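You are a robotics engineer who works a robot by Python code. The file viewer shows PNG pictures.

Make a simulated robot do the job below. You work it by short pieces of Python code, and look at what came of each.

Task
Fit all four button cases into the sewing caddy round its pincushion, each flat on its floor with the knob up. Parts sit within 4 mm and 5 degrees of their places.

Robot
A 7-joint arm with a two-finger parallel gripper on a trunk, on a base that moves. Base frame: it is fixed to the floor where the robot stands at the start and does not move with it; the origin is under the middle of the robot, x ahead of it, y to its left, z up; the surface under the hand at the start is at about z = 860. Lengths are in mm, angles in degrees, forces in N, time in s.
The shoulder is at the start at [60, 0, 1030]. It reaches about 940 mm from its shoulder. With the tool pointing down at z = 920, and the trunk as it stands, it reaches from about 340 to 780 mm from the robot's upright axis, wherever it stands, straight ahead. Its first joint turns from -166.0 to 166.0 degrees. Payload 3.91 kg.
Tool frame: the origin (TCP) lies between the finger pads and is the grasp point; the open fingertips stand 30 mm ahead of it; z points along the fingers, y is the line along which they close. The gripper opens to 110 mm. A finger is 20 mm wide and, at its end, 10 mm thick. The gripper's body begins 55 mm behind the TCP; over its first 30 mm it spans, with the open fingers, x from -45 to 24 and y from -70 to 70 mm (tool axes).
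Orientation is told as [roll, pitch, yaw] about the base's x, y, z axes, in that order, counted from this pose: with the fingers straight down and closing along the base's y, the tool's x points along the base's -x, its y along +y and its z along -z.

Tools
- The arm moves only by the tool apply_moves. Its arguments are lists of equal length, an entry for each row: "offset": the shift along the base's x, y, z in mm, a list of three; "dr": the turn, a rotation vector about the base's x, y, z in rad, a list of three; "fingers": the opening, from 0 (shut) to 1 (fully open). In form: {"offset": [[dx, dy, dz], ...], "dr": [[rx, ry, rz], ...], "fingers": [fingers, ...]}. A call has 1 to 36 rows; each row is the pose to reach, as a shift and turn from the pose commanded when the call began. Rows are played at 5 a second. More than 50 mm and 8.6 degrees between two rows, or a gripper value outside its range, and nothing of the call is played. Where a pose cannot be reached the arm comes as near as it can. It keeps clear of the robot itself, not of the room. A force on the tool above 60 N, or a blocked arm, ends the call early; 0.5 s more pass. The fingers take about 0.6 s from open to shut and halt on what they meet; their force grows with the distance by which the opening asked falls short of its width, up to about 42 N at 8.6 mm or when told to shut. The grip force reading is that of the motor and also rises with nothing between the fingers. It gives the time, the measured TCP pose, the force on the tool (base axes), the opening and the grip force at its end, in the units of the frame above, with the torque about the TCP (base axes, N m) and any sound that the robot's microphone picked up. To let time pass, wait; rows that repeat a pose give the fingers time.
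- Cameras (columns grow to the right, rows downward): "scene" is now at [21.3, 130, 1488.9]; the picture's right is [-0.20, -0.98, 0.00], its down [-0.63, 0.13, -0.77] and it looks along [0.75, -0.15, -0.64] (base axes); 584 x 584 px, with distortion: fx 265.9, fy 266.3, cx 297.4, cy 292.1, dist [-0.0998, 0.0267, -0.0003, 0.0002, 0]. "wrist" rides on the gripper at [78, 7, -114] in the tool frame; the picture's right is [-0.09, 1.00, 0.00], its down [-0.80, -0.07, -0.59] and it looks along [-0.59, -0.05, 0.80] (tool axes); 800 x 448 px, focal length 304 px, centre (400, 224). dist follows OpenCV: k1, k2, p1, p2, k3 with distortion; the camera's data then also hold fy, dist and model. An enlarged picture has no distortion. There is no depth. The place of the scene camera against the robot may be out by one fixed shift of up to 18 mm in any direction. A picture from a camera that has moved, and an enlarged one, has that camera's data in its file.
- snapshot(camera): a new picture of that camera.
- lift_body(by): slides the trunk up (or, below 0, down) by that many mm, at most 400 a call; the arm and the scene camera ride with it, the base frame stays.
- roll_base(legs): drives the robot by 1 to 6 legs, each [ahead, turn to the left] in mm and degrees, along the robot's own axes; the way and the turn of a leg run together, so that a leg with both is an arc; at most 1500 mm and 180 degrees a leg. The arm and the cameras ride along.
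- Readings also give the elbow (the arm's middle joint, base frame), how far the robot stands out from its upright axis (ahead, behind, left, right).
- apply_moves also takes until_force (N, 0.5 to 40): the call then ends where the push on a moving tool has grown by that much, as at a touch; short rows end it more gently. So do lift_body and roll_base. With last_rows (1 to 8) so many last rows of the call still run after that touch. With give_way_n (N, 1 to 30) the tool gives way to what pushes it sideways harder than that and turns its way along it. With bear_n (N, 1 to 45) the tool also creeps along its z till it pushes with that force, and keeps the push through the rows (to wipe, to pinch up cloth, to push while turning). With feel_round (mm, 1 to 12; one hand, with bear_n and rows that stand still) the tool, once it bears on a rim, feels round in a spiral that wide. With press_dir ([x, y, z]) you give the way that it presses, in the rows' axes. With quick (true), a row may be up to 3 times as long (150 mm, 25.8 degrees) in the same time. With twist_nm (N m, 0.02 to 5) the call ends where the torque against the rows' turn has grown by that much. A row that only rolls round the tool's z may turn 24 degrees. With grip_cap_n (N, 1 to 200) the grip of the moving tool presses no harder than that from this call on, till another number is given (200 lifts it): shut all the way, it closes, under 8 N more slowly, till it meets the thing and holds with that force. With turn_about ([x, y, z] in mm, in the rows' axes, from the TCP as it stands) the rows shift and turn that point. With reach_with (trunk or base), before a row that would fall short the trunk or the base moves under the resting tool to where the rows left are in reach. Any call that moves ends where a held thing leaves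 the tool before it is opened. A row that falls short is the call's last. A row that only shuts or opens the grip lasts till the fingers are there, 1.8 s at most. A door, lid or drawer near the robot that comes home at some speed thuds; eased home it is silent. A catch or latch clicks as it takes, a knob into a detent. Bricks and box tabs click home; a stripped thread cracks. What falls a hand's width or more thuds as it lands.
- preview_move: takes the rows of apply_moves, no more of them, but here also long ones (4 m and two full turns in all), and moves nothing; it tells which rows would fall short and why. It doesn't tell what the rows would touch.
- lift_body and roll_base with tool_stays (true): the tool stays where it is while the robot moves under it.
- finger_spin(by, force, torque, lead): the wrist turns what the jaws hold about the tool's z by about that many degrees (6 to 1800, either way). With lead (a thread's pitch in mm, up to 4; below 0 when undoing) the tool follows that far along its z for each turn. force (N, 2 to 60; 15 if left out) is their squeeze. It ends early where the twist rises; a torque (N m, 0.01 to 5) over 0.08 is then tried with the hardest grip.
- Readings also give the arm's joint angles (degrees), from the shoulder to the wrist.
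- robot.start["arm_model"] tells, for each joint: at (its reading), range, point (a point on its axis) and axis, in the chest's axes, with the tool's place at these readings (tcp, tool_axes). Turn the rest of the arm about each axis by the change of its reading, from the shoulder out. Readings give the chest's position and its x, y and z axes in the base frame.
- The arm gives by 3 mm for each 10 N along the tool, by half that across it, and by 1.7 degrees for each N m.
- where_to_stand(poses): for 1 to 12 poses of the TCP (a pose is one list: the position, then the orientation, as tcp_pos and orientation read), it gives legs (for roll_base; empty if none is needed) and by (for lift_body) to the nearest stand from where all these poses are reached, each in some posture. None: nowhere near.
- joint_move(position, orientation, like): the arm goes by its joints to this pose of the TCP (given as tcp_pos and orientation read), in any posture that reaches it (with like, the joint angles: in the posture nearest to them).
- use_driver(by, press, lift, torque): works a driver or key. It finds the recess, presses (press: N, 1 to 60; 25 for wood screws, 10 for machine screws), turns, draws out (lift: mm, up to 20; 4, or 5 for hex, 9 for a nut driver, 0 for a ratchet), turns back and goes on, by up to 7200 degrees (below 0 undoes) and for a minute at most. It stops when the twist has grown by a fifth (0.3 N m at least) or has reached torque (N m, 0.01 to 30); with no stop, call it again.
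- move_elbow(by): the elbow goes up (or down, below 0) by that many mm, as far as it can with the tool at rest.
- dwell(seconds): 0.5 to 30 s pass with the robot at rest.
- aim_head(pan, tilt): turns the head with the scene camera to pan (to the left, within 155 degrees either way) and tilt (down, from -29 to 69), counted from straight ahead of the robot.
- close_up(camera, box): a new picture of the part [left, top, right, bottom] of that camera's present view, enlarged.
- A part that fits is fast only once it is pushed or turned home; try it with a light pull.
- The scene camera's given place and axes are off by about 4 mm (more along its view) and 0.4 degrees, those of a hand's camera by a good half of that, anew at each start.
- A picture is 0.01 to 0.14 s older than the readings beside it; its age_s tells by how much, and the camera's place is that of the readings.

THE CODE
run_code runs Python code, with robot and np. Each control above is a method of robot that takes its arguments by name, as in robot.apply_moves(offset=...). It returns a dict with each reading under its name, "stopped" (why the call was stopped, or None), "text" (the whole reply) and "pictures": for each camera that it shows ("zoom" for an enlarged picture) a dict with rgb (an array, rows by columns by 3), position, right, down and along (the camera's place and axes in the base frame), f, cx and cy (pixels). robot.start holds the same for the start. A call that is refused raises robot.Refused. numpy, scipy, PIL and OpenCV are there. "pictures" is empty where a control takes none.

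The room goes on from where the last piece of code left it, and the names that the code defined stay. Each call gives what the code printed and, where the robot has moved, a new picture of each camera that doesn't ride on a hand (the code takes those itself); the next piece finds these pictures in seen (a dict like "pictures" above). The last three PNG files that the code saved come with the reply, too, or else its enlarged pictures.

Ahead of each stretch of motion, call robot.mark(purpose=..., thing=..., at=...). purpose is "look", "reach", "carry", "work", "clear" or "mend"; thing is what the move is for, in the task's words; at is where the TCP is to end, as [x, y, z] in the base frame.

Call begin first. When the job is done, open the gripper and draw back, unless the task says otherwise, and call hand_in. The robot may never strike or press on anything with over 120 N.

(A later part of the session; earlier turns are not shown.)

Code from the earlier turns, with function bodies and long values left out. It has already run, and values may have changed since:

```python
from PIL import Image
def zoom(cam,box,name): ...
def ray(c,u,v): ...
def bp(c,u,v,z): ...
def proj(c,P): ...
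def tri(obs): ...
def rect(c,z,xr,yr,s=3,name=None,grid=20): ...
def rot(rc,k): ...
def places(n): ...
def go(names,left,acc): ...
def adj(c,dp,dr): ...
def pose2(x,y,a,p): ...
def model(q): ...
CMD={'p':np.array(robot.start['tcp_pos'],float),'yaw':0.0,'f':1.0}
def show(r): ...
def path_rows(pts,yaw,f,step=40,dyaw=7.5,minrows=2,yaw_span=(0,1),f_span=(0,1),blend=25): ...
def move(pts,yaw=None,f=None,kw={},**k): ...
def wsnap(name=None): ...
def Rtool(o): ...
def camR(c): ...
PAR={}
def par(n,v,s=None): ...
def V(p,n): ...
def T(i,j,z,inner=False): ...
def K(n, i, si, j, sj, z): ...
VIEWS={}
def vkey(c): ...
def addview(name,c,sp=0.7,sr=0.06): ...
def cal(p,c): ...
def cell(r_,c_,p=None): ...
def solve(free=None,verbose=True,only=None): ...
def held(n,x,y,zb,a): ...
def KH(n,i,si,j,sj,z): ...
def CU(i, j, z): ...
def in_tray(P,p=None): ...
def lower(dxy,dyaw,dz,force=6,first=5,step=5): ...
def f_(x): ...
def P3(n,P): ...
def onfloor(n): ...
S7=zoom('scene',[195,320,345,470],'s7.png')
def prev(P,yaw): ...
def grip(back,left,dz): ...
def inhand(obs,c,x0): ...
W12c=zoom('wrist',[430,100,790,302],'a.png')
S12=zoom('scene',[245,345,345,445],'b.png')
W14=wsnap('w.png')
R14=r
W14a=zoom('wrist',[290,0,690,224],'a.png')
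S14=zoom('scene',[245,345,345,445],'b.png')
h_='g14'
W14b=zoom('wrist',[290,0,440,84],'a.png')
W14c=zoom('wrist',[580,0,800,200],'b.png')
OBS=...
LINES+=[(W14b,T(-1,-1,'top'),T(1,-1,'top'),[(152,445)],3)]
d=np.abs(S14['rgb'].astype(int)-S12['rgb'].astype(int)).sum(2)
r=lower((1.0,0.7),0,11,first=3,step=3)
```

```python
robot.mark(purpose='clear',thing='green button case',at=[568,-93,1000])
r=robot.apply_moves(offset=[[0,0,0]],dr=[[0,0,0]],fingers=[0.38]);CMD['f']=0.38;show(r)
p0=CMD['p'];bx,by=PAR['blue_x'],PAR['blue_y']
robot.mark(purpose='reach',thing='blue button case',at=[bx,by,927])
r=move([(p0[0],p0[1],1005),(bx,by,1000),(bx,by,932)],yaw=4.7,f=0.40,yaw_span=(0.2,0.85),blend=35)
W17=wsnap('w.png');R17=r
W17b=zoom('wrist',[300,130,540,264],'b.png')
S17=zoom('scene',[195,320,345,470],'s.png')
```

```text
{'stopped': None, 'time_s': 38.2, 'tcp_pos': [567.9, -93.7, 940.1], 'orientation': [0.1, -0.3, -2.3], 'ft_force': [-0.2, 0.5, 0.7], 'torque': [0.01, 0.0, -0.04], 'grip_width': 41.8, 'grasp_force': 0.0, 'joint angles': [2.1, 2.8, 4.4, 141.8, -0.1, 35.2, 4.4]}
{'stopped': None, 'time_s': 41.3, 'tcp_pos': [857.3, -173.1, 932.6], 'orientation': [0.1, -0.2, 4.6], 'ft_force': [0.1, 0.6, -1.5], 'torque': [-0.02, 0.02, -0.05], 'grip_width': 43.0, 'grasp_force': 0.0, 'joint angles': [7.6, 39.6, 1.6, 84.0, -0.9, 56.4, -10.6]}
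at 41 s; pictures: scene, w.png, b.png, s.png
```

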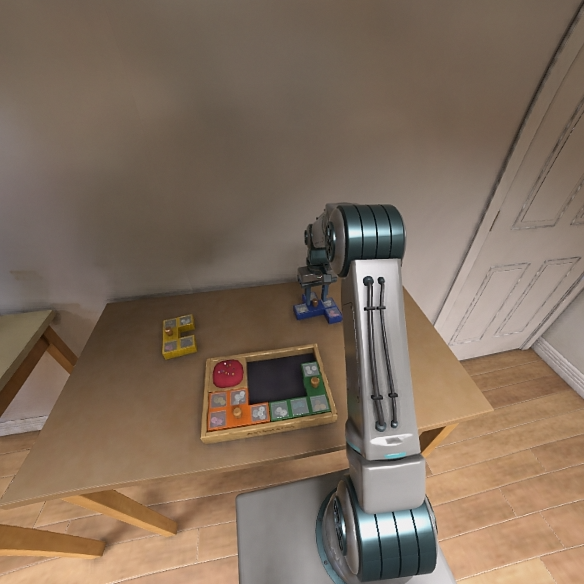

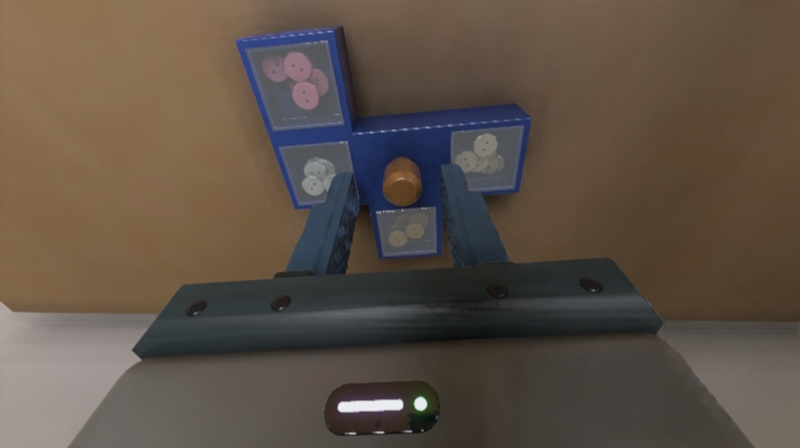

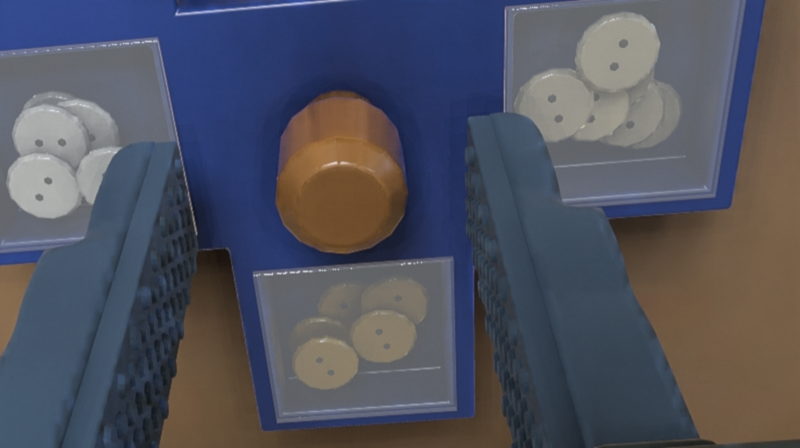

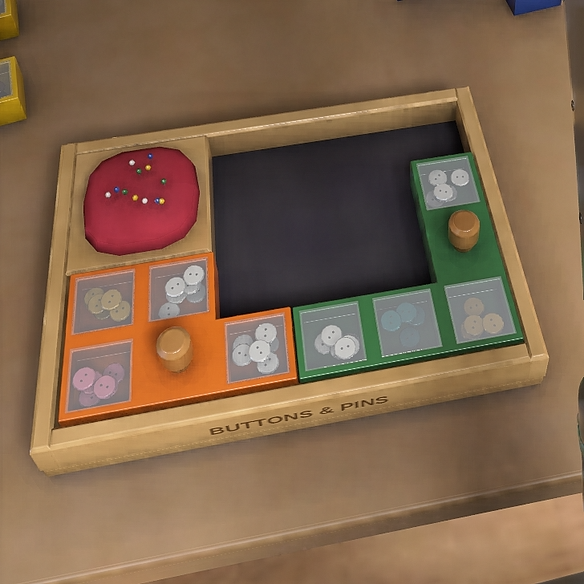

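```python
r=grip(3.3,2.3,-5.8)
W18=wsnap('w.png');R18=r
W18a=zoom('wrist',[200,15,560,217],'a.png')
```

```text
{'stopped': None, 'time_s': 42.8, 'tcp_pos': [851.9, -171.5, 925.4], 'orientation': [0.1, -0.2, 4.6], 'ft_force': [0.2, 0.3, 0.5], 'torque': [0.07, 0.03, 0.0], 'grip_width': 18.6, 'grasp_force': 42.0, 'joint angles': [7.4, 39.3, 1.6, 85.5, -1.0, 55.0, -10.4]}
at 43 s; pictures: scene, w.png, a.png
```

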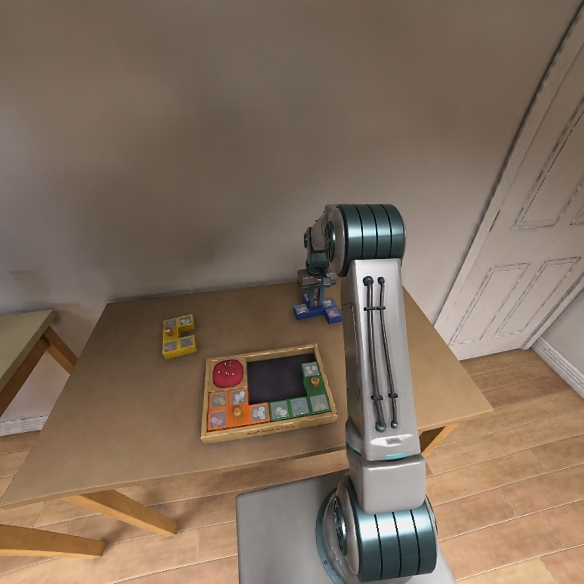

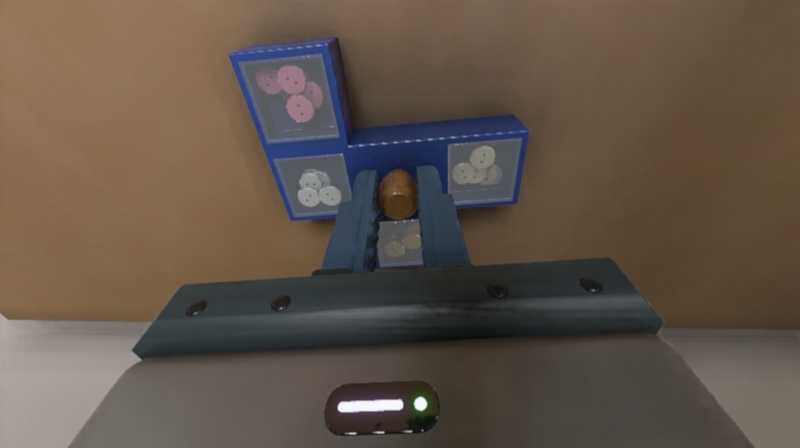

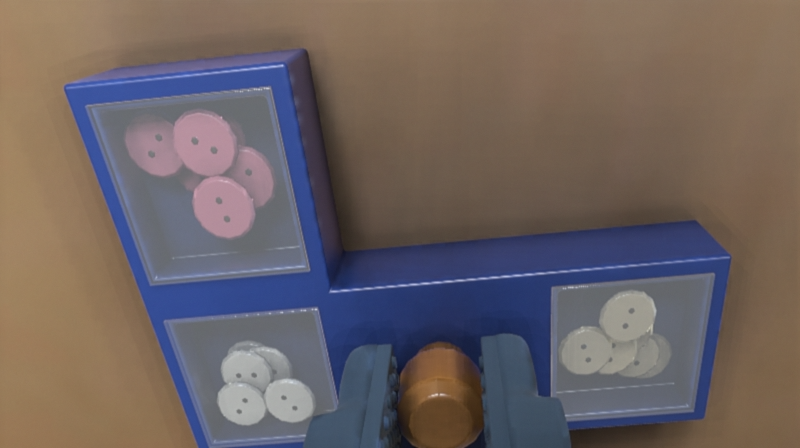

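```python
x=inhand([(W18a,(-1,-1,-1,-1,'top'),(64,88)),(W18a,(-1,-1,-1,1,'top'),(286,62)),(W18a,(0,-1,-1,1,'top'),(329,290)),(W18a,(0,-1,1,1,'top'),(731,257)),(W18a,(0,1,1,1,'top'),(704,417)),(W18a,(0,-1,1,1,'bot'),(696,221)),(W18a,(-1,-1,-1,1,'bot'),(306,48))],W18,[855,-171,863,4.7])
t=cell(1,4);dy=(PAR['ta']+90)-x[3];print('turn',dy,t,CMD)
robot.mark(purpose='carry',thing='blue button case',at=[t[0],t[1],938])
p0=CMD['p']
# knob offset from the commanded TCP, turned with the hand
off=pose2(0,0,dy,[PAR['blue_x']-p0[0],PAR['blue_y']-p0[1],0])[0][:2]*0.5
r=move([(p0[0],p0[1],1003),(t[0]-off[0],t[1]-off[1],1005),(t[0]-off[0],t[1]-off[1],970)],yaw=CMD['yaw']+dy,yaw_span=(0.12,0.8),blend=45)
W19=wsnap('w.png');R19=r
W19a=zoom('wrist',[180,0,480,168],'a.png')
S19=zoom('scene',[235,325,340,430],'s.png')
```

```text
[ 856.21  -170.441  863.337    4.592   -0.012    0.274] [-0.7 -1.5 -0.6  1.4  1.4  0.  -0.2 -1.6 -0.8  1.8  0.1 -1.1  0.9  1.1 -0.   0.7]
turn 83.40762061423315 [617.143 -47.446] {'p': array([ 852.629, -169.046,  926.2  ]), 'yaw': 4.7, 'f': 0.0}
{'stopped': None, 'time_s': 47.5, 'tcp_pos': [616.9, -49.7, 968.2], 'orientation': [0.1, -0.4, 88.3], 'ft_force': [0.2, -0.3, -1.4], 'torque': [0.02, -0.03, -0.01], 'grip_width': 18.6, 'grasp_force': 41.7, 'joint angles': [11.8, 6.6, 22.1, 130.8, -3.1, 43.2, -75.9]}
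at 48 s; pictures: scene, w.png, a.png, s.png
```

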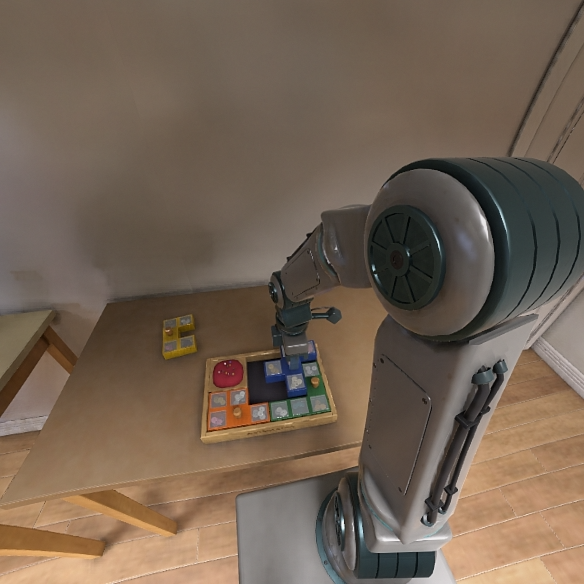

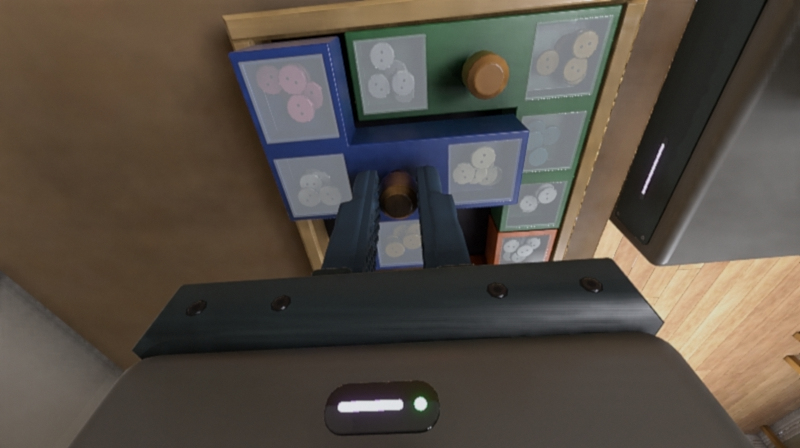

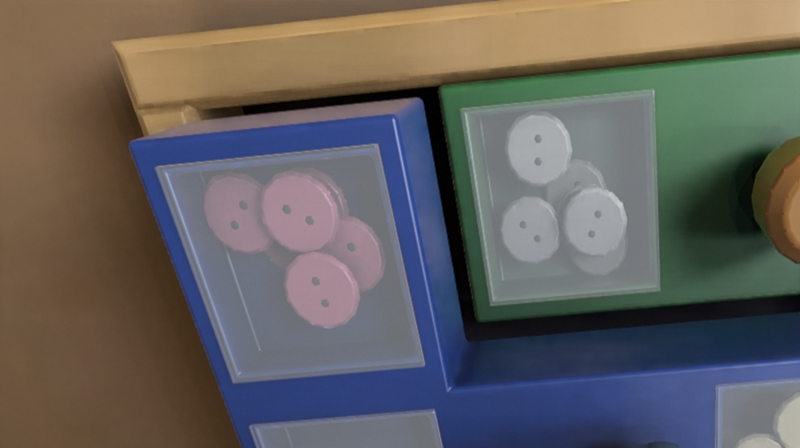

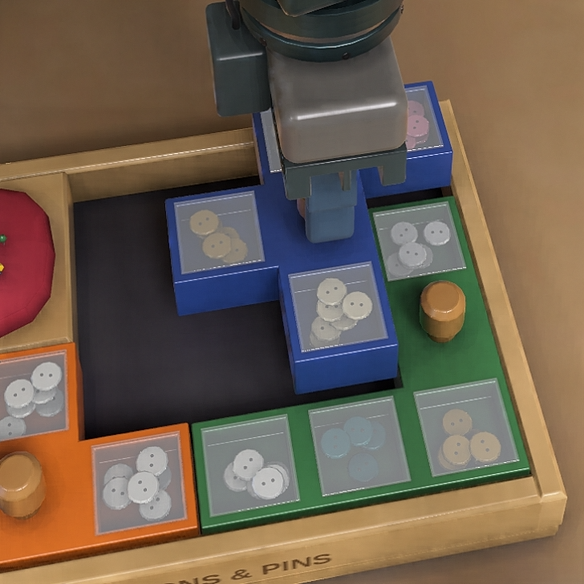

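```python
W19b=zoom('wrist',[430,0,670,134],'a.png')
W19c=zoom('wrist',[270,110,600,295],'b.png')
```

```text
at 48 s; pictures: a.png, b.png
```

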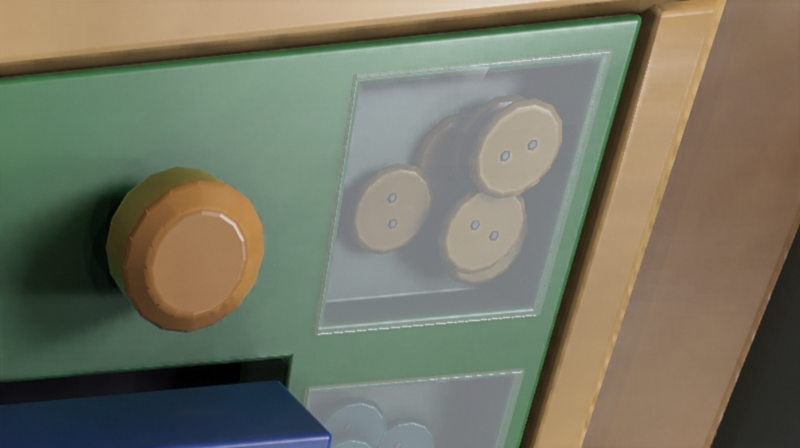

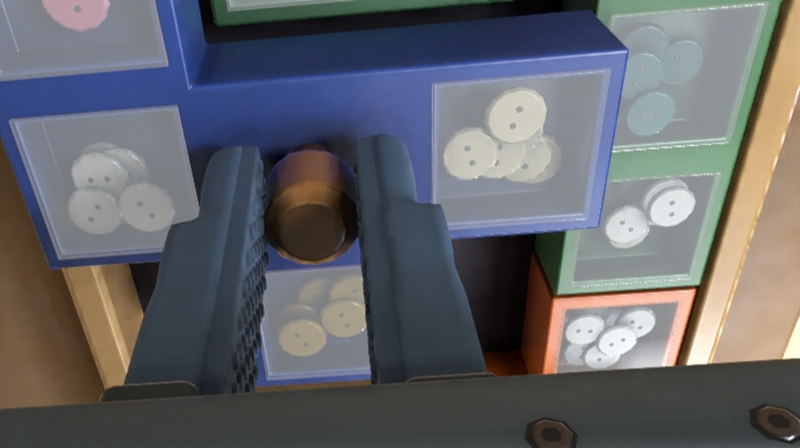

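```python
if vkey(S19) not in VIEWS: addview('v20',S19,1.2,0.12)
if vkey(S17) not in VIEWS: addview('v17',S17,1.2,0.12)
addview('v19',W19,1.0,0.1);held('b19',617,-48,906,88);held('g17',569,-92,874.5,-92);h_='b19';G='g17'
OBS+=[(W19a,KH(h_,-1,-1,-1,-1,'top'),(128,143),1.5),(W19a,KH(h_,-1,-1,-1,1,'top'),(394,113),1.5),(W19a,KH(h_,0,-1,-1,1,'top'),(448,389),1.5),(W19a,KH(h_,-1,-1,-1,1,'bot'),(422,97),2),(W19a,KH(h_,0,-1,-1,1,'bot'),(467,341),2),
 (W19c,KH(h_,0,-1,1,1,'top'),(628,49),1.5),(W19c,KH(h_,0,1,1,1,'top'),(598,228),1.5),(W19c,KH(h_,0,1,-1,-1,'top'),(50,268),1.5),(W19b,KH(h_,0,-1,1,1,'bot'),(280,381),2),
 (W19a,KH(G,0,1,1,1,'top'),(438,86),1.5),(W19a,KH(G,0,-1,1,1,'top'),(476,322),1.5),(W19b,KH(G,0,1,-1,-1,'top'),(643,15),2),(W19b,KH(G,0,-1,-1,1,'top'),(292,355),2),(W19c,KH(G,-2,-1,-1,1,'top'),(555,295),1.5),(W19c,KH(G,-2,-1,-1,-1,'top'),(699,286),1.5),
 (W19a,T(1,-1,'top'),(112,42),2),(W19a,T(1,-1,'fl',1),(243,106),4),
 (S19,KH(h_,1,1,0,-1,'top'),(165,198),1.2),(S19,KH(h_,1,1,0,1,'top'),(173,284),1.2),(S19,KH(h_,1,1,0,1,'bot'),(178,314),1.5),(S19,KH(h_,0,1,1,1,'top'),(293,362),1.2),(S19,KH(h_,0,-1,1,1,'top'),(398,345),1.2),(S19,KH(h_,0,1,1,1,'bot'),(295,394),1.5),(S19,KH(h_,-1,-1,-1,-1,'top'),(432,81),1.2),(S19,KH(h_,-1,-1,-1,1,'top'),(452,150),1.2),
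 (S19,KH(G,0,1,1,1,'top'),(454,197),1.2),(S19,KH(G,-2,-1,-1,1,'top'),(193,423),1.2),(S19,KH(G,0,1,-1,-1,'top'),(529,473),1.5),(S19,KH(G,0,-1,-1,1,'top'),(402,388),1.2),(S19,KH('o14',1,1,0,1,'top'),(189,423),1.2),(S19,KH('o14',0,1,1,1,'top'),(74,342),1.2),(S19,CU(1,0,'fl'),(73,203),1.5),(S19,T(1,-1,'top'),(451,100),1.5),(S19,T(-1,-1,'top'),(567,494),2),
 (S17,T(-1,-1,'top'),(549,354.5),1.5),(S17,T(1,-1,'top'),(469.5,87),1.2),(S17,T(-1,1,'top'),(29.5,450),1.5),(S17,T(1,1,'top'),(61.5,145),1.2),(S17,CU(1,0,'fl'),(212.5,156),1.2),
 (S17,KH(G,0,1,1,1,'top'),(473,153),1),(S17,KH(G,0,-1,1,1,'top'),(411,162),1),(S17,KH(G,-2,-1,-1,1,'top'),(293,307),1),(S17,KH(G,0,-1,-1,1,'top'),(436,283),1),(S17,KH('o14',-1,-1,0,-1,'top'),(59,420),1),(S17,KH('o14',1,1,0,1,'top'),(290,307),1)]
LINES+=[(W19a,T(1,-1,'top',1),T(-1,-1,'top',1),[(250,105),(430,88)],2),(W19b,T(-1,-1,'top'),T(-1,1,'top'),[(724,5),(590,444)],3)]
solve(verbose=False)
print({k:round(float(v),2) for k,v in PAR.items() if k[:3] in('b19','g17','o14') or len(k)<=4 and k[0]!='v'})
print('inner half',PAR['A']/2-PAR['wall'],PAR['B']/2-PAR['wall'],'floor',PAR['zt']+PAR['fl'])
for c_ in [(-1,-1,-1,-1),(-1,-1,-1,1),(0,-1,1,1),(0,1,1,1),(0,1,-1,-1),(1,1,0,1),(0,0,0,0)]:
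    P=KH(h_,*c_,'bot')(PAR);print(c_,in_tray(P),P[2])
for c_ in [(0,1,1,1),(0,-1,1,1),(0,-1,-1,1),(-2,-1,-1,1),(0,0,0,0)]:
    P=KH(G,*c_,'top')(PAR);print('green',c_,in_tray(P),P[2])
print('dyaw',PAR['ta']+90-PAR[h_+'_a'])
```

```text
{'spx': 3.33, 'srx': 0.0, 'wpx': 1.83, 'wrx': 0.0, 'spy': -5.98, 'sry': -0.0, 'wpy': -0.25, 'wry': -0.0, 'spz': -5.8, 'srz': -0.01, 'wpz': -0.19, 'wrz': 0.0, 'zt': 863.23, 'tx': 596.52, 'ty': 22.81, 'ta': -2.03, 'A': 207.96, 'B': 300.71, 'H': 35.89, 'wall': 11.59, 'fl': 11.17, 'c': 45.92, 'g': 0.85, 'h': 25.91, 'kh': 25.62, 'cx_': 0.88, 'cy_': 46.72, 'cz_': 35.37, 'o4_x': 529.25, 'o4_y': 92.93, 'o4_z': 910.93, 'o4_a': -91.65, 'o6_x': 529.98, 'o6_y': 92.86, 'o6_z': 875.04, 'o6_a': -91.85, 'o14_x': 530.08, 'o14_y': 92.74, 'o14_z': 875.04, 'o14_a': -92.08, 'o14_rx': 0.15, 'o14_ry': 0.12, 'b19_x': 617.7, 'b19_y': -47.29, 'b19_z': 905.16, 'b19_a': 88.09, 'b19_rx': -0.04, 'b19_ry': 0.11, 'g17_x': 569.01, 'g17_y': -92.52, 'g17_z': 874.38, 'g17_a': -92.2, 'g17_rx': 0.06, 'g17_ry': -0.16}
inner half 92.38642048102163 138.76111416115083 floor 874.4050560929061
(-1, -1, -1, -1) [  91.811 -137.203] 905.072262938184
(-1, -1, -1, 1) [  47.594 -137.292] 905.1578998868401
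(0, -1, 1, 1) [-44.341 -91.558] 905.3041492919731
(0, 1, 1, 1) [-44.431 -47.341] 905.2737002468103
(0, 1, -1, -1) [ 91.628 -47.065] 905.0101919550327
(1, 1, 0, 1) [ 1.397 -1.327] 905.153142637261
(0, 0, 0, 0) [ 23.644 -69.311] 905.1571706235029
green (0, 1, 1, 1) [  44.474 -138.581] 900.4525134417886
green (0, -1, 1, 1) [ 44.607 -94.364] 900.5035943872833
green (0, -1, -1, 1) [-47.234 -94.087] 900.2472550217224
green (-2, -1, -1, 1) [-46.958  -2.246] 900.3533521740108
green (0, 0, 0, 0) [ -23.489 -116.268] 900.2881763683588
dyaw -0.11621374044922561
at 48 s; pictures: none, as the robot has not moved
```

```python
r=lower((-0.8,0.1),-0.1,34,first=3)
W21=wsnap('w.png');R21=r
S21=zoom('scene',[235,325,340,430],'s.png')
```

```text
{'stopped': "stopped in row 9: the force on the tool changed by as much as was asked; the commanded pose now lies on the row's line, as far along as the tool got", 'time_s': 50.2, 'tcp_pos': [615.6, -48.4, 938.8], 'orientation': [0.1, -0.4, 88.3], 'ft_force': [0.2, 0.2, -0.3], 'torque': [0.06, -0.07, -0.03], 'grip_width': 18.6, 'grasp_force': 41.8, 'joint angles': [10.8, 10.3, 21.6, 133.0, -5.7, 37.5, -73.4]}
at 50 s; pictures: scene, w.png, s.png
```

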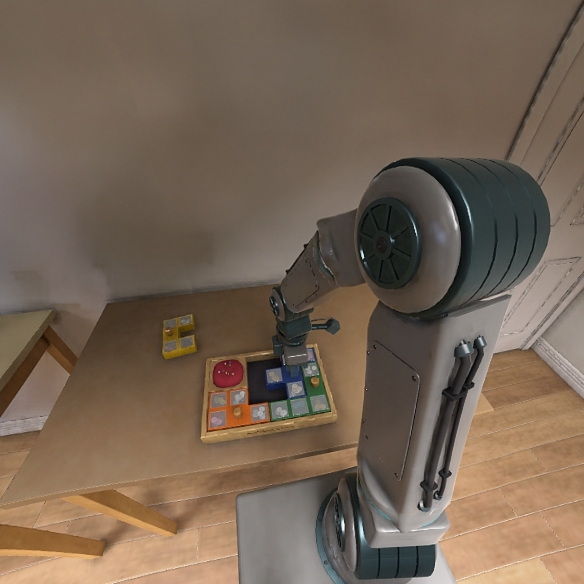

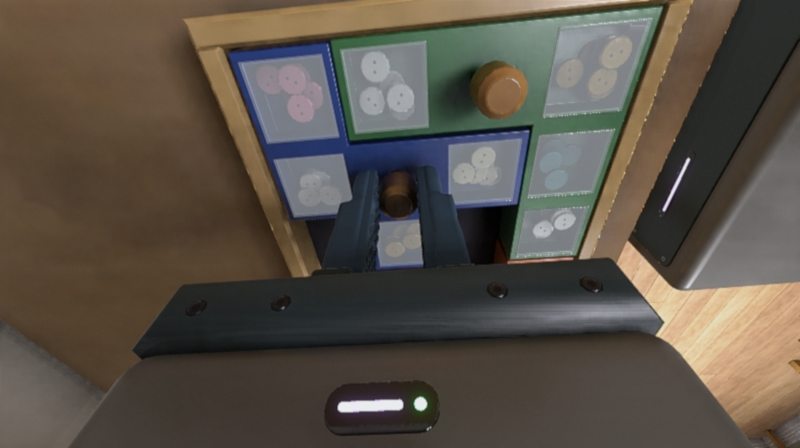

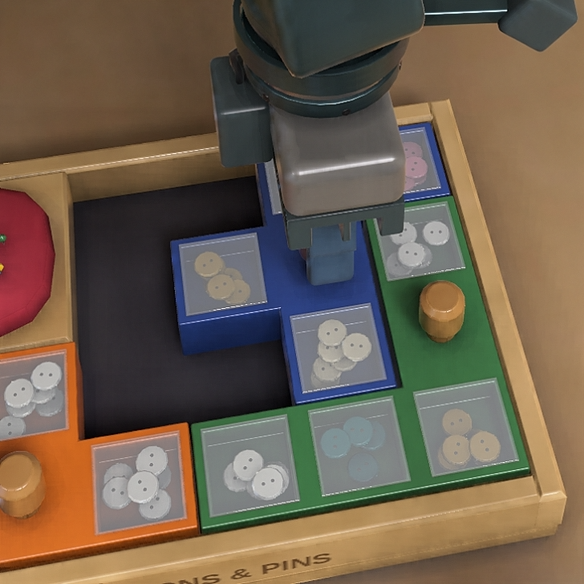

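```python
robot.mark(purpose='clear',thing='blue button case',at=[616,-48,1000])
r=robot.apply_moves(offset=[[0,0,0]],dr=[[0,0,0]],fingers=[0.38]);CMD['f']=0.38;show(r)
p0=CMD['p'];yx,yy=PAR['yellow_x'],PAR['yellow_y']
robot.mark(purpose='reach',thing='yellow button case',at=[yx,yy,927])
r=move([(p0[0],p0[1],1005),(yx,yy,1000),(yx,yy,932)],yaw=97.8,f=0.40,yaw_span=(0.2,0.85),blend=35)
W22=wsnap('w.png');R22=r
W22b=zoom('wrist',[300,130,540,264],'b.png')
S22=zoom('scene',[195,320,345,470],'s.png')
```

```text
{'stopped': None, 'time_s': 50.9, 'tcp_pos': [615.6, -48.2, 938.7], 'orientation': [0.1, -0.4, 88.3], 'ft_force': [0.8, -0.1, -0.6], 'torque': [-0.02, -0.04, -0.03], 'grip_width': 42.0, 'grasp_force': 0.0, 'joint angles': [10.8, 10.3, 21.6, 133.0, -5.7, 37.5, -73.3]}
{'stopped': None, 'time_s': 55.0, 'tcp_pos': [823.3, 281.8, 931.1], 'orientation': [0.1, 0.1, 97.8], 'ft_force': [-0.4, 0.1, -0.3], 'torque': [-0.01, 0.01, 0.01], 'grip_width': 43.8, 'grasp_force': 0.1, 'joint angles': [-24.6, 55.6, 23.9, 57.0, -20.5, 71.2, -52.4]}
at 55 s; pictures: scene, w.png, b.png, s.png
```

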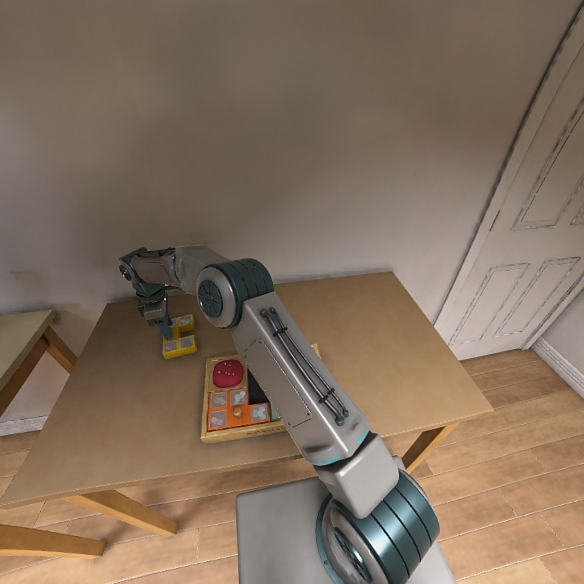

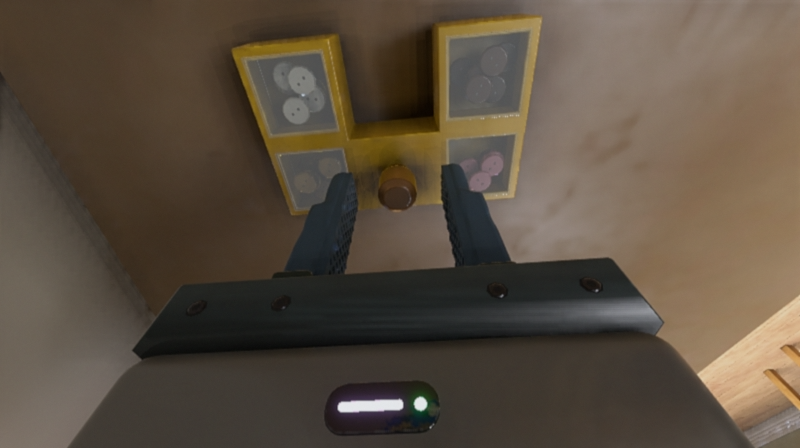

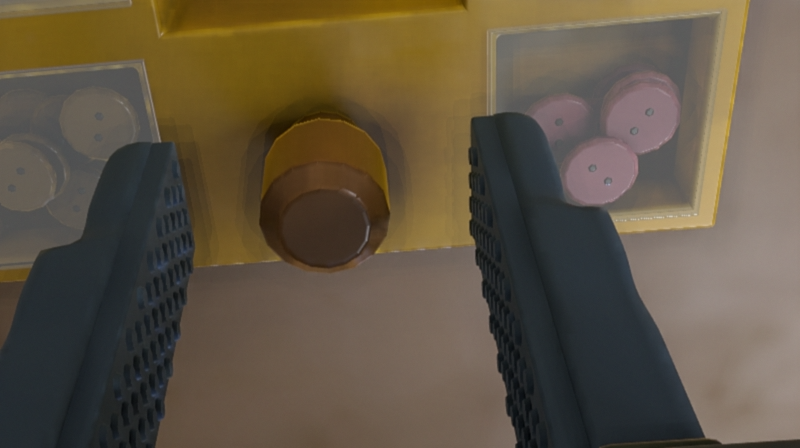

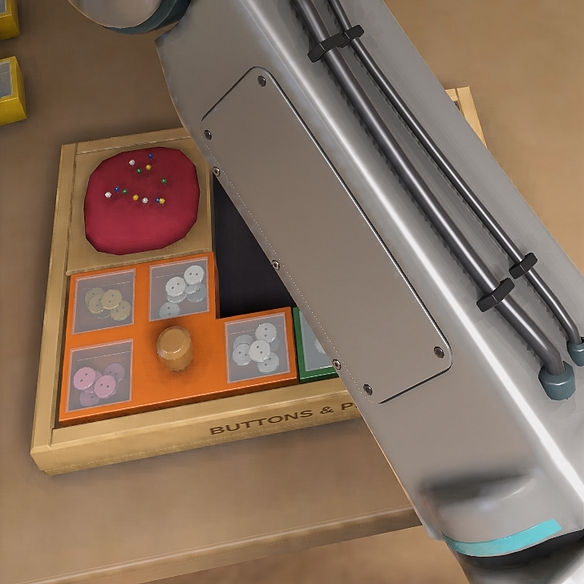

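```python
r=grip(0.3,-0.2,-4.8)
W23=wsnap('w.png');R23=r
W23a=zoom('wrist',[205,10,575,217],'a.png')
for a,b_ in [((678,268),(109,194)),((610,250),(145,200)),((548,287),(164,181)),((548,337),(150,156))]:
    print(tri([(cal(PAR,W12c),*a),(cal(PAR,S7),*b_)]))
```

```text
{'stopped': None, 'time_s': 56.3, 'tcp_pos': [824.0, 281.2, 926.3], 'orientation': [0.2, 0.1, 97.8], 'ft_force': [-0.3, -0.3, 0.4], 'torque': [0.01, 0.02, -0.02], 'grip_width': 18.8, 'grasp_force': 42.4, 'joint angles': [-24.6, 55.9, 23.8, 57.2, -20.6, 70.6, -52.3]}
(array([640.197, 131.415, 922.134]), [np.float64(0.10970671810640929), np.float64(0.1097067181066128)])
(array([630.928, 108.27 , 921.666]), [np.float64(0.09588141673334481), np.float64(0.09588141673355961)])
(array([643.232,  95.638, 921.594]), [np.float64(0.06586461552936641), np.float64(0.0658646155292474)])
(array([665.488, 104.498, 921.393]), [np.float64(0.028036013789776056), np.float64(0.02803601378964359)])
at 56 s; pictures: scene, w.png, a.png
```

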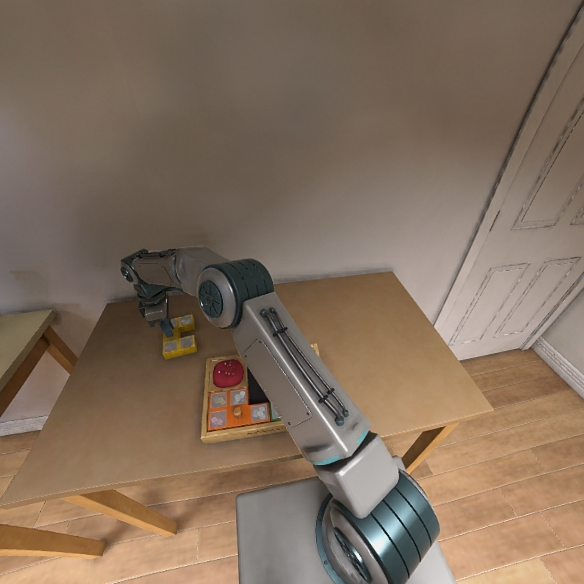

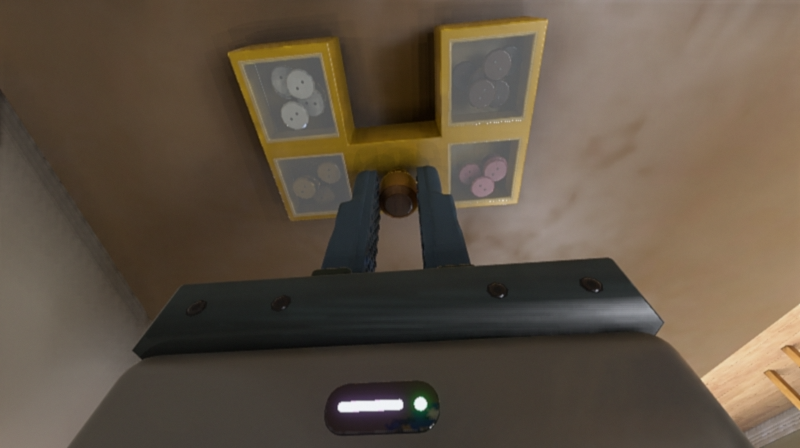

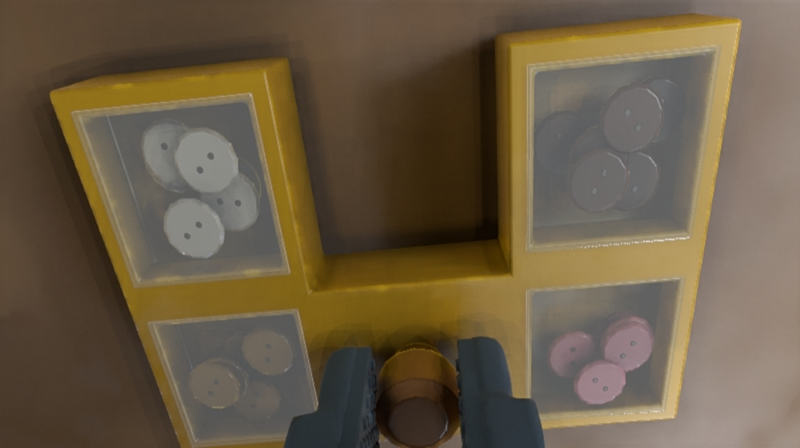

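```python
x=inhand([(W23a,(1,1,-1,-1,'top'),(49,94)),(W23a,(-1,-1,-1,-1,'top'),(742,19)),(W23a,(-1,-1,0,1,'top'),(676,419)),(W23a,(1,-1,0,-1,'top'),(310,292)),(W23a,(-1,1,0,-1,'top'),(511,273)),(W23a,(1,-1,-1,-1,'bot'),(288,57))],W23,[824,283,863,7.9])
t=cell(1,2);dy=PAR['ta']-x[3];print('turn',dy,t,CMD)
robot.mark(purpose='carry',thing='yellow button case',at=[t[0],t[1],938])
p0=CMD['p']
off=pose2(0,0,dy,[PAR['yellow_x']-p0[0],PAR['yellow_y']-p0[1],0])[0][:2]
r=move([(p0[0],p0[1],1005),(t[0]-off[0],t[1]-off[1],1006),(t[0]-off[0],t[1]-off[1],971)],yaw=CMD['yaw']+dy,yaw_span=(0.12,0.8),blend=45)
W24=wsnap('w.png');R24=r
W24a=zoom('wrist',[190,0,450,146],'a.png')
S24=zoom('scene',[215,330,320,435],'s.png')
```

```text
[822.982 284.283 863.756   7.891  -0.071   0.078] [ 0.4 -0.8 -0.1 -0.3  0.2 -0.6  0.4  0.2 -0.3  1.5 -0.6  0.2 -0.2  0.2]
turn -9.918495898261805 [620.324  44.985] {'p': array([824.182, 283.604, 927.2  ]), 'yaw': 97.8, 'f': 0.0}
{'stopped': None, 'time_s': 59.4, 'tcp_pos': [619.8, 41.5, 969.0], 'orientation': [0.3, 0.1, 88.0], 'ft_force': [-0.4, 0.7, -0.9], 'torque': [-0.02, -0.01, 0.01], 'grip_width': 18.8, 'grasp_force': 42.0, 'joint angles': [-0.1, 10.9, 25.2, 125.8, -6.3, 44.9, -58.9]}
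at 59 s; pictures: scene, w.png, a.png, s.png
```

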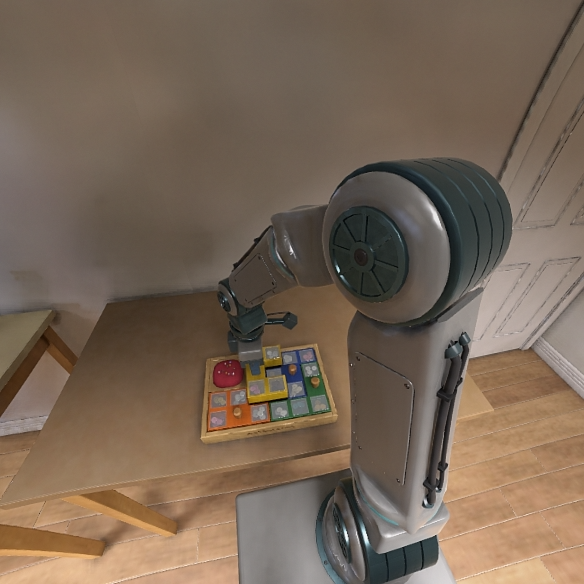

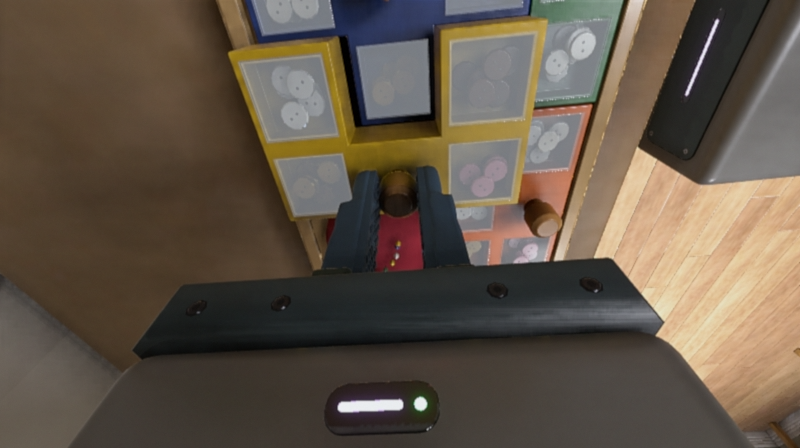

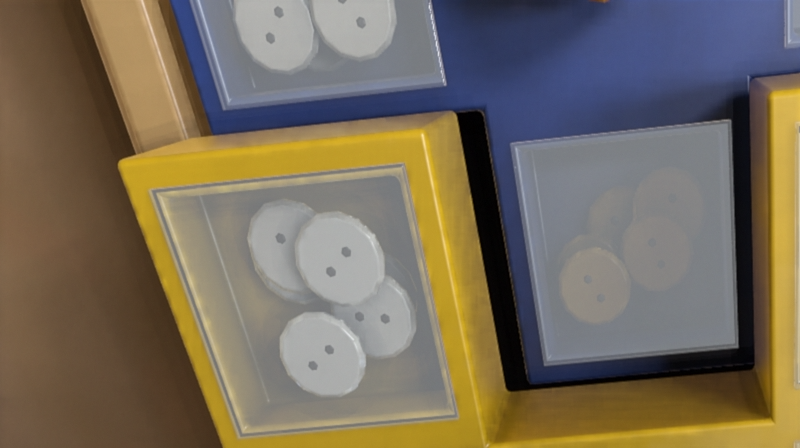

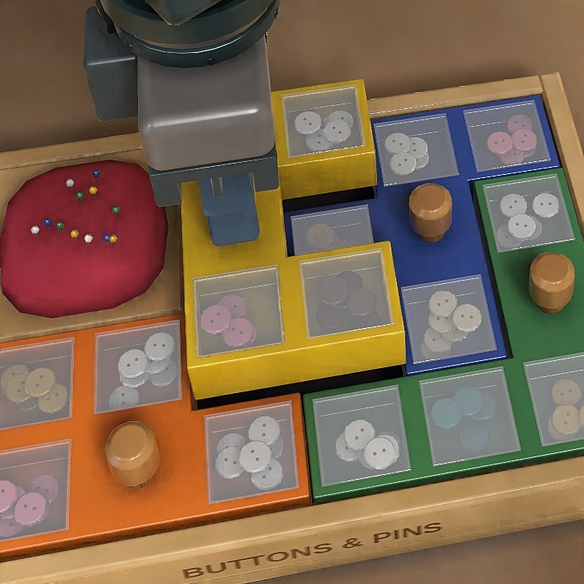

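```python
W24b=zoom('wrist',[400,0,660,146],'a.png')
W24c=zoom('wrist',[250,110,600,306],'b.png')
```

```text
at 59 s; pictures: a.png, b.png
```

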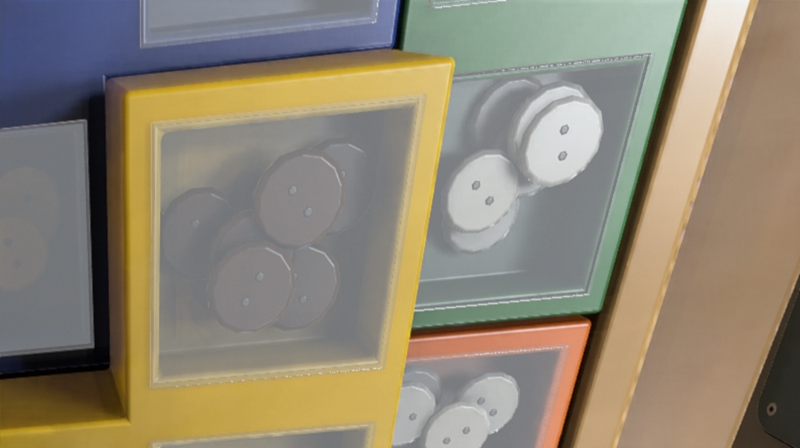

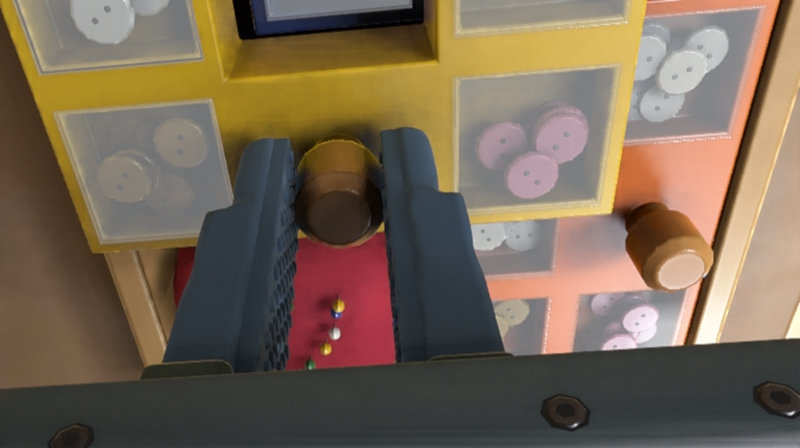

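```python
if vkey(S24) not in VIEWS: addview('v25',S24,1.2,0.12)
addview('v24',W24,1.0,0.1);held('y24',620,43,906,-2);held('b21',617,-47,874.5,88);h_='y24';Bl='b21'
OBS+=[(W24a,KH(h_,1,1,-1,-1,'top'),(116,163),2),(W24a,KH(h_,1,-1,-1,-1,'bot'),(456,111),2),(W24a,KH(h_,1,-1,0,-1,'bot'),(507,391),2),(W24b,KH(h_,-1,-1,-1,-1,'top'),(456,59),1.5),(W24b,KH(h_,-1,1,0,-1,'top'),(127,420),1.5),(W24b,KH(h_,-1,1,0,-1,'bot'),(110,370),2),(W24b,KH(h_,-1,1,-1,-1,'bot'),(106,78),2),
 (W24c,KH(h_,1,1,0,1,'top'),(92,253),1.5),(W24c,KH(h_,-1,-1,0,1,'top'),(612,213),1.5),
 (W24a,KH(Bl,0,1,0,-1,'top'),(484,110),1.5),(W24a,KH(Bl,1,1,0,-1,'top'),(528,385),1.5),(W24a,KH(Bl,0,1,-1,-1,'top'),(213,135),3),(W24b,KH(Bl,0,1,1,1,'top'),(394,47),2),
 (W24b,KH(G,-2,-1,-1,-1,'top'),(602,312),1.5),(W24b,KH('o14',1,1,0,-1,'top'),(591,318),2),(W24c,KH('o14',0,0,0,0,'knob'),(681,270),1.5),
 (S24,KH(h_,1,1,-1,-1,'top'),(364,79),1.2),(S24,KH(h_,1,-1,-1,-1,'top'),(374,151),1.2),(S24,KH(h_,-1,1,-1,-1,'top'),(390,241),1.2),(S24,KH(h_,-1,-1,-1,-1,'top'),(403,333),1.2),(S24,KH(h_,-1,-1,0,1,'top'),(188,368),1.2),(S24,KH(h_,-1,-1,0,1,'bot'),(194,400),1.5),(S24,KH(h_,-1,-1,-1,-1,'bot'),(405,364),1.5),
 (S24,KH(Bl,-1,-1,-1,-1,'top'),(541,95),1.2),(S24,KH(Bl,-1,-1,-1,1,'top'),(559,166),1.2),(S24,KH(Bl,0,-1,1,1,'top'),(508,356),1.2),(S24,KH(Bl,0,-1,-1,1,'top'),(470,179),1.2),(S24,KH(Bl,1,1,0,-1,'top'),(285,212),1.5),
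 (S24,KH(G,-2,-1,-1,1,'top'),(303,395),1.2),(S24,KH(G,0,1,1,1,'top'),(563,170),1.2),(S24,KH('o14',1,1,0,1,'top'),(299,394),1.2),(S24,T(1,-1,'top'),(560,72),1.5),
 (S21,KH(Bl,1,1,0,-1,'top'),(171,240),1.2),(S21,KH(Bl,1,1,0,1,'top'),(179,325),1.2),(S21,KH(Bl,0,1,1,1,'top'),(294,403),1.2),(S21,KH(Bl,0,-1,1,1,'top'),(398,385),1.2),(S21,KH(Bl,-1,-1,-1,-1,'top'),(431,123),1.2),
 (S21,KH(G,0,1,1,1,'top'),(454,197),1.2),(S21,KH(G,-2,-1,-1,1,'top'),(193,423),1.2),(S21,CU(1,0,'fl'),(73,203),1.5),(S21,T(1,-1,'top'),(451,100),1.5)]
if vkey(S21) not in VIEWS: addview('v21',S21,1.2,0.12)
LINES+=[(W24a,T(1,-1,'top'),T(1,1,'top'),[(80,3),(134,152)],3),(W24b,T(-1,-1,'top'),T(-1,1,'top'),[(757,5),(617,444)],3)]
s=solve(verbose=False);print(np.round(s.fun[:2*len(OBS)],1)[-84:])
print({k:round(float(v),2) for k,v in PAR.items() if k[:3] in('b21','y24')})
print('inner half',PAR['A']/2-PAR['wall'],PAR['B']/2-PAR['wall'],'floor',PAR['zt']+PAR['fl'],'cushion',PAR['cy_'])
for c_ in [(1,1,0,1),(1,1,-1,-1),(1,-1,-1,-1),(1,-1,0,-1),(-1,1,0,-1),(-1,1,-1,-1),(-1,-1,-1,-1),(-1,-1,0,1),(0,0,0,0)]:
    P=KH(h_,*c_,'bot')(PAR);print(c_,in_tray(P),P[2])
for c_ in [(0,1,-1,-1),(0,1,0,-1),(1,1,0,-1),(1,1,0,1),(0,1,0,1),(0,1,1,1),(0,0,0,0)]:
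    P=KH(Bl,*c_,'top')(PAR);print('blue',c_,in_tray(P),P[2])
for n,c_ in [(G,(-2,-1,-1,1)),('o14',(1,1,0,1)),('o14',(0,1,0,1)),('o14',(0,1,1,1))]: print(n,in_tray(KH(n,*c_,'top')(PAR)))
print('dyaw',PAR['ta']-PAR[h_+'_a'])
```

```text
[ 0.3 -0.2  0.1 -0.7 -0.5 -0.  -0.7  0.7 -0.2 -0.3  0.2  0.1  0.8 -0.1  0.1  0.9  0.4  0.2 -0.6  0.4 -0.9 -1.2  0.5 -0.  -0.4  0.9  0.5  0.3 -0.8
 -0.4  0.3  1.   0.1 -0.6 -0.2 -0.1  1.2  1.4 -0.5 -0.2  0.8 -0.5 -0.8  0.5  0.6 -0.2  0.5 -0.1 -0.5 -0.   1.2  0.2 -0.9  0.1 -1.3  1.2 -1.4  0.1
  0.4 -1.   0.7 -0.7  0.3 -0.5 -0.4  0.4  0.1  0.3  0.3 -0.5  1.6 -0.1 -0.8  0.4 -0.1 -0.6  0.3  0.1 -0.9  0.3  0.3  0.1 -0.7 -0.2]
{'y24_x': 620.87, 'y24_y': 42.99, 'y24_z': 905.62, 'y24_a': -2.07, 'y24_rx': -0.19, 'y24_ry': -0.0, 'b21_x': 615.43, 'b21_y': -46.81, 'b21_z': 875.69, 'b21_a': 88.09, 'b21_rx': -0.05, 'b21_ry': 0.09}
inner half 92.40497336840569 138.74204459918874 floor 874.4636357988436 cushion 46.71279795357309
(1, 1, 0, 1) [91.692 42.974] 905.5521382944814
(1, 1, -1, -1) [ 91.656 -47.177] 905.8492332593473
(1, -1, -1, -1) [ 47.406 -47.159] 905.8431980441214
(1, -1, 0, -1) [47.425 -1.258] 905.691929715243
(-1, 1, 0, -1) [-0.128 -1.239] 905.6854440776704
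(-1, 1, -1, -1) [ -0.146 -47.14 ] 905.8367124065488
(-1, -1, -1, -1) [-44.396 -47.123] 905.8306771913228
(-1, -1, 0, 1) [-44.36   43.028] 905.5335822264569
(0, 0, 0, 0) [23.657 20.876] 905.615773578463
blue (0, 1, -1, -1) [ 89.452 -46.744] 901.5492297106922
blue (0, 1, 0, -1) [ 43.551 -46.857] 901.6225017599025
blue (1, 1, 0, -1) [43.438 -0.956] 901.5801465307643
blue (1, 1, 0, 1) [-0.812 -1.064] 901.6507827077319
blue (0, 1, 0, 1) [ -0.699 -46.965] 901.6931379368702
blue (0, 1, 1, 1) [-46.6   -47.078] 901.7664099860806
blue (0, 0, 0, 0) [ 21.48  -69.036] 901.6782356242052
g17 [-47.455  -2.319]
o14 [-46.592  -0.585]
o14 [-46.631  45.315]
o14 [-0.73  45.355]
dyaw 0.02276106869235406
at 59 s; pictures: none, as the robot has not moved
```

```python
d=np.array([-1.1,1.5,-2.5])
r=robot.apply_moves(offset=[list(d*.6),list(d)],dr=[[0,0,0]]*2,fingers=[0,0],until_force=5);show(r)
CMD['p']=CMD['p']+d
W26=wsnap();R26=r
W26a=zoom('wrist',[190,0,450,146],'a.png')
W26b=zoom('wrist',[400,0,660,146],'b.png')
S26=zoom('scene',[215,330,320,435],'s.png')
```

```text
{'stopped': None, 'time_s': 60.1, 'tcp_pos': [620.0, 42.7, 967.1], 'orientation': [0.3, 0.1, 88.0], 'ft_force': [-0.2, -0.1, -1.4], 'torque': [0.02, -0.02, -0.01], 'grip_width': 18.8, 'grasp_force': 42.5, 'joint angles': [-0.4, 11.0, 25.2, 126.0, -6.5, 44.4, -58.4]}
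at 60 s; pictures: scene, a.png, b.png, s.png
```

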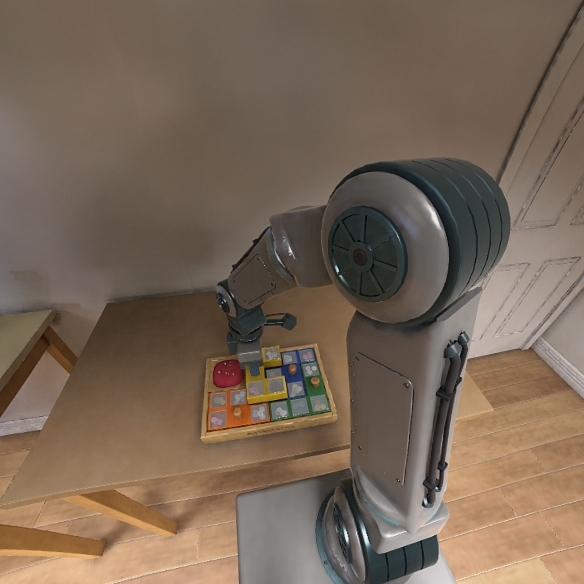

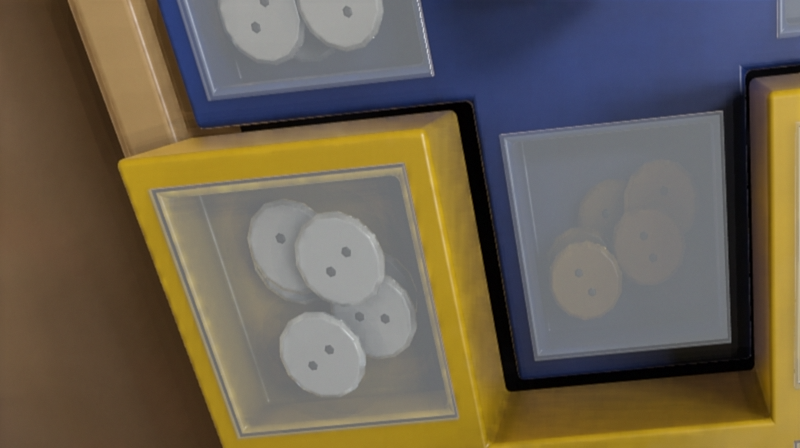

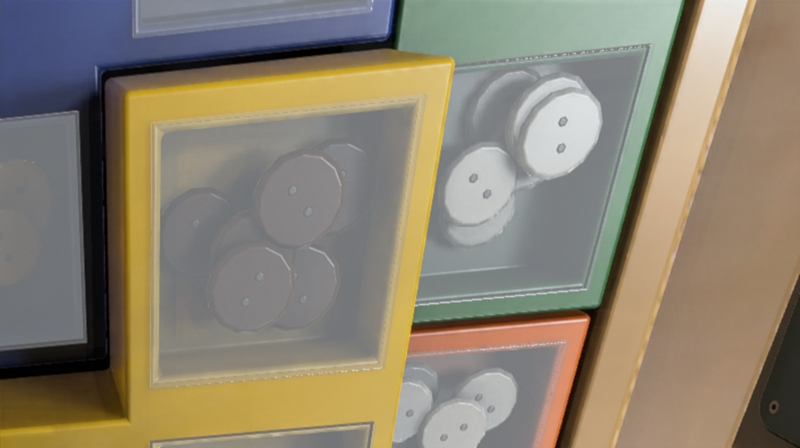

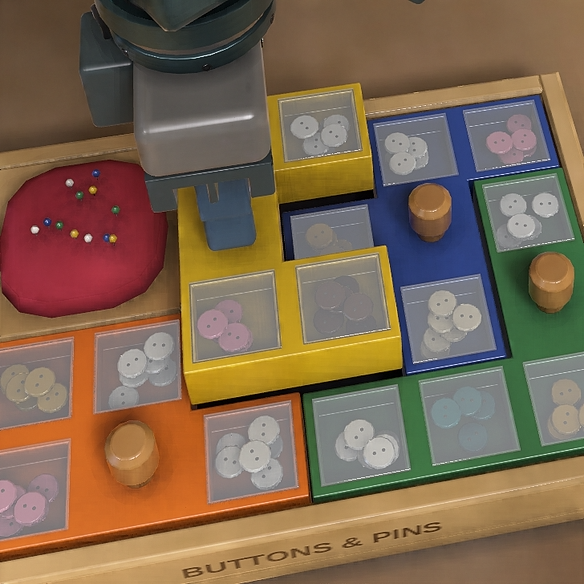

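```python
zs=[-3,-7,-12,-17,-22,-26,-30,-33]
off=[[0.8*(-z/33),0.0,float(z)] for z in zs]
r=robot.apply_moves(offset=off,dr=[[0,0,0]]*len(zs),fingers=[0]*len(zs),until_force=6);show(r)
CMD['p']=np.array(r['tcp_pos'],float) if r['stopped'] else CMD['p']+off[-1]
W27=wsnap('w.png');R27=r
S27=zoom('scene',[215,330,320,435],'s.png')
```

```text
{'stopped': "stopped in row 8: the force on the tool changed by as much as was asked; the commanded pose now lies on the row's line, as far along as the tool got", 'time_s': 62.4, 'tcp_pos': [620.5, 42.4, 937.9], 'orientation': [0.2, 0.2, 88.0], 'ft_force': [-1.3, 0.0, 0.1], 'torque': [0.01, -0.08, -0.01], 'grip_width': 18.8, 'grasp_force': 41.7, 'joint angles': [-1.7, 14.5, 24.4, 127.7, -9.2, 39.7, -55.8]}
at 62 s; pictures: scene, w.png, s.png
```

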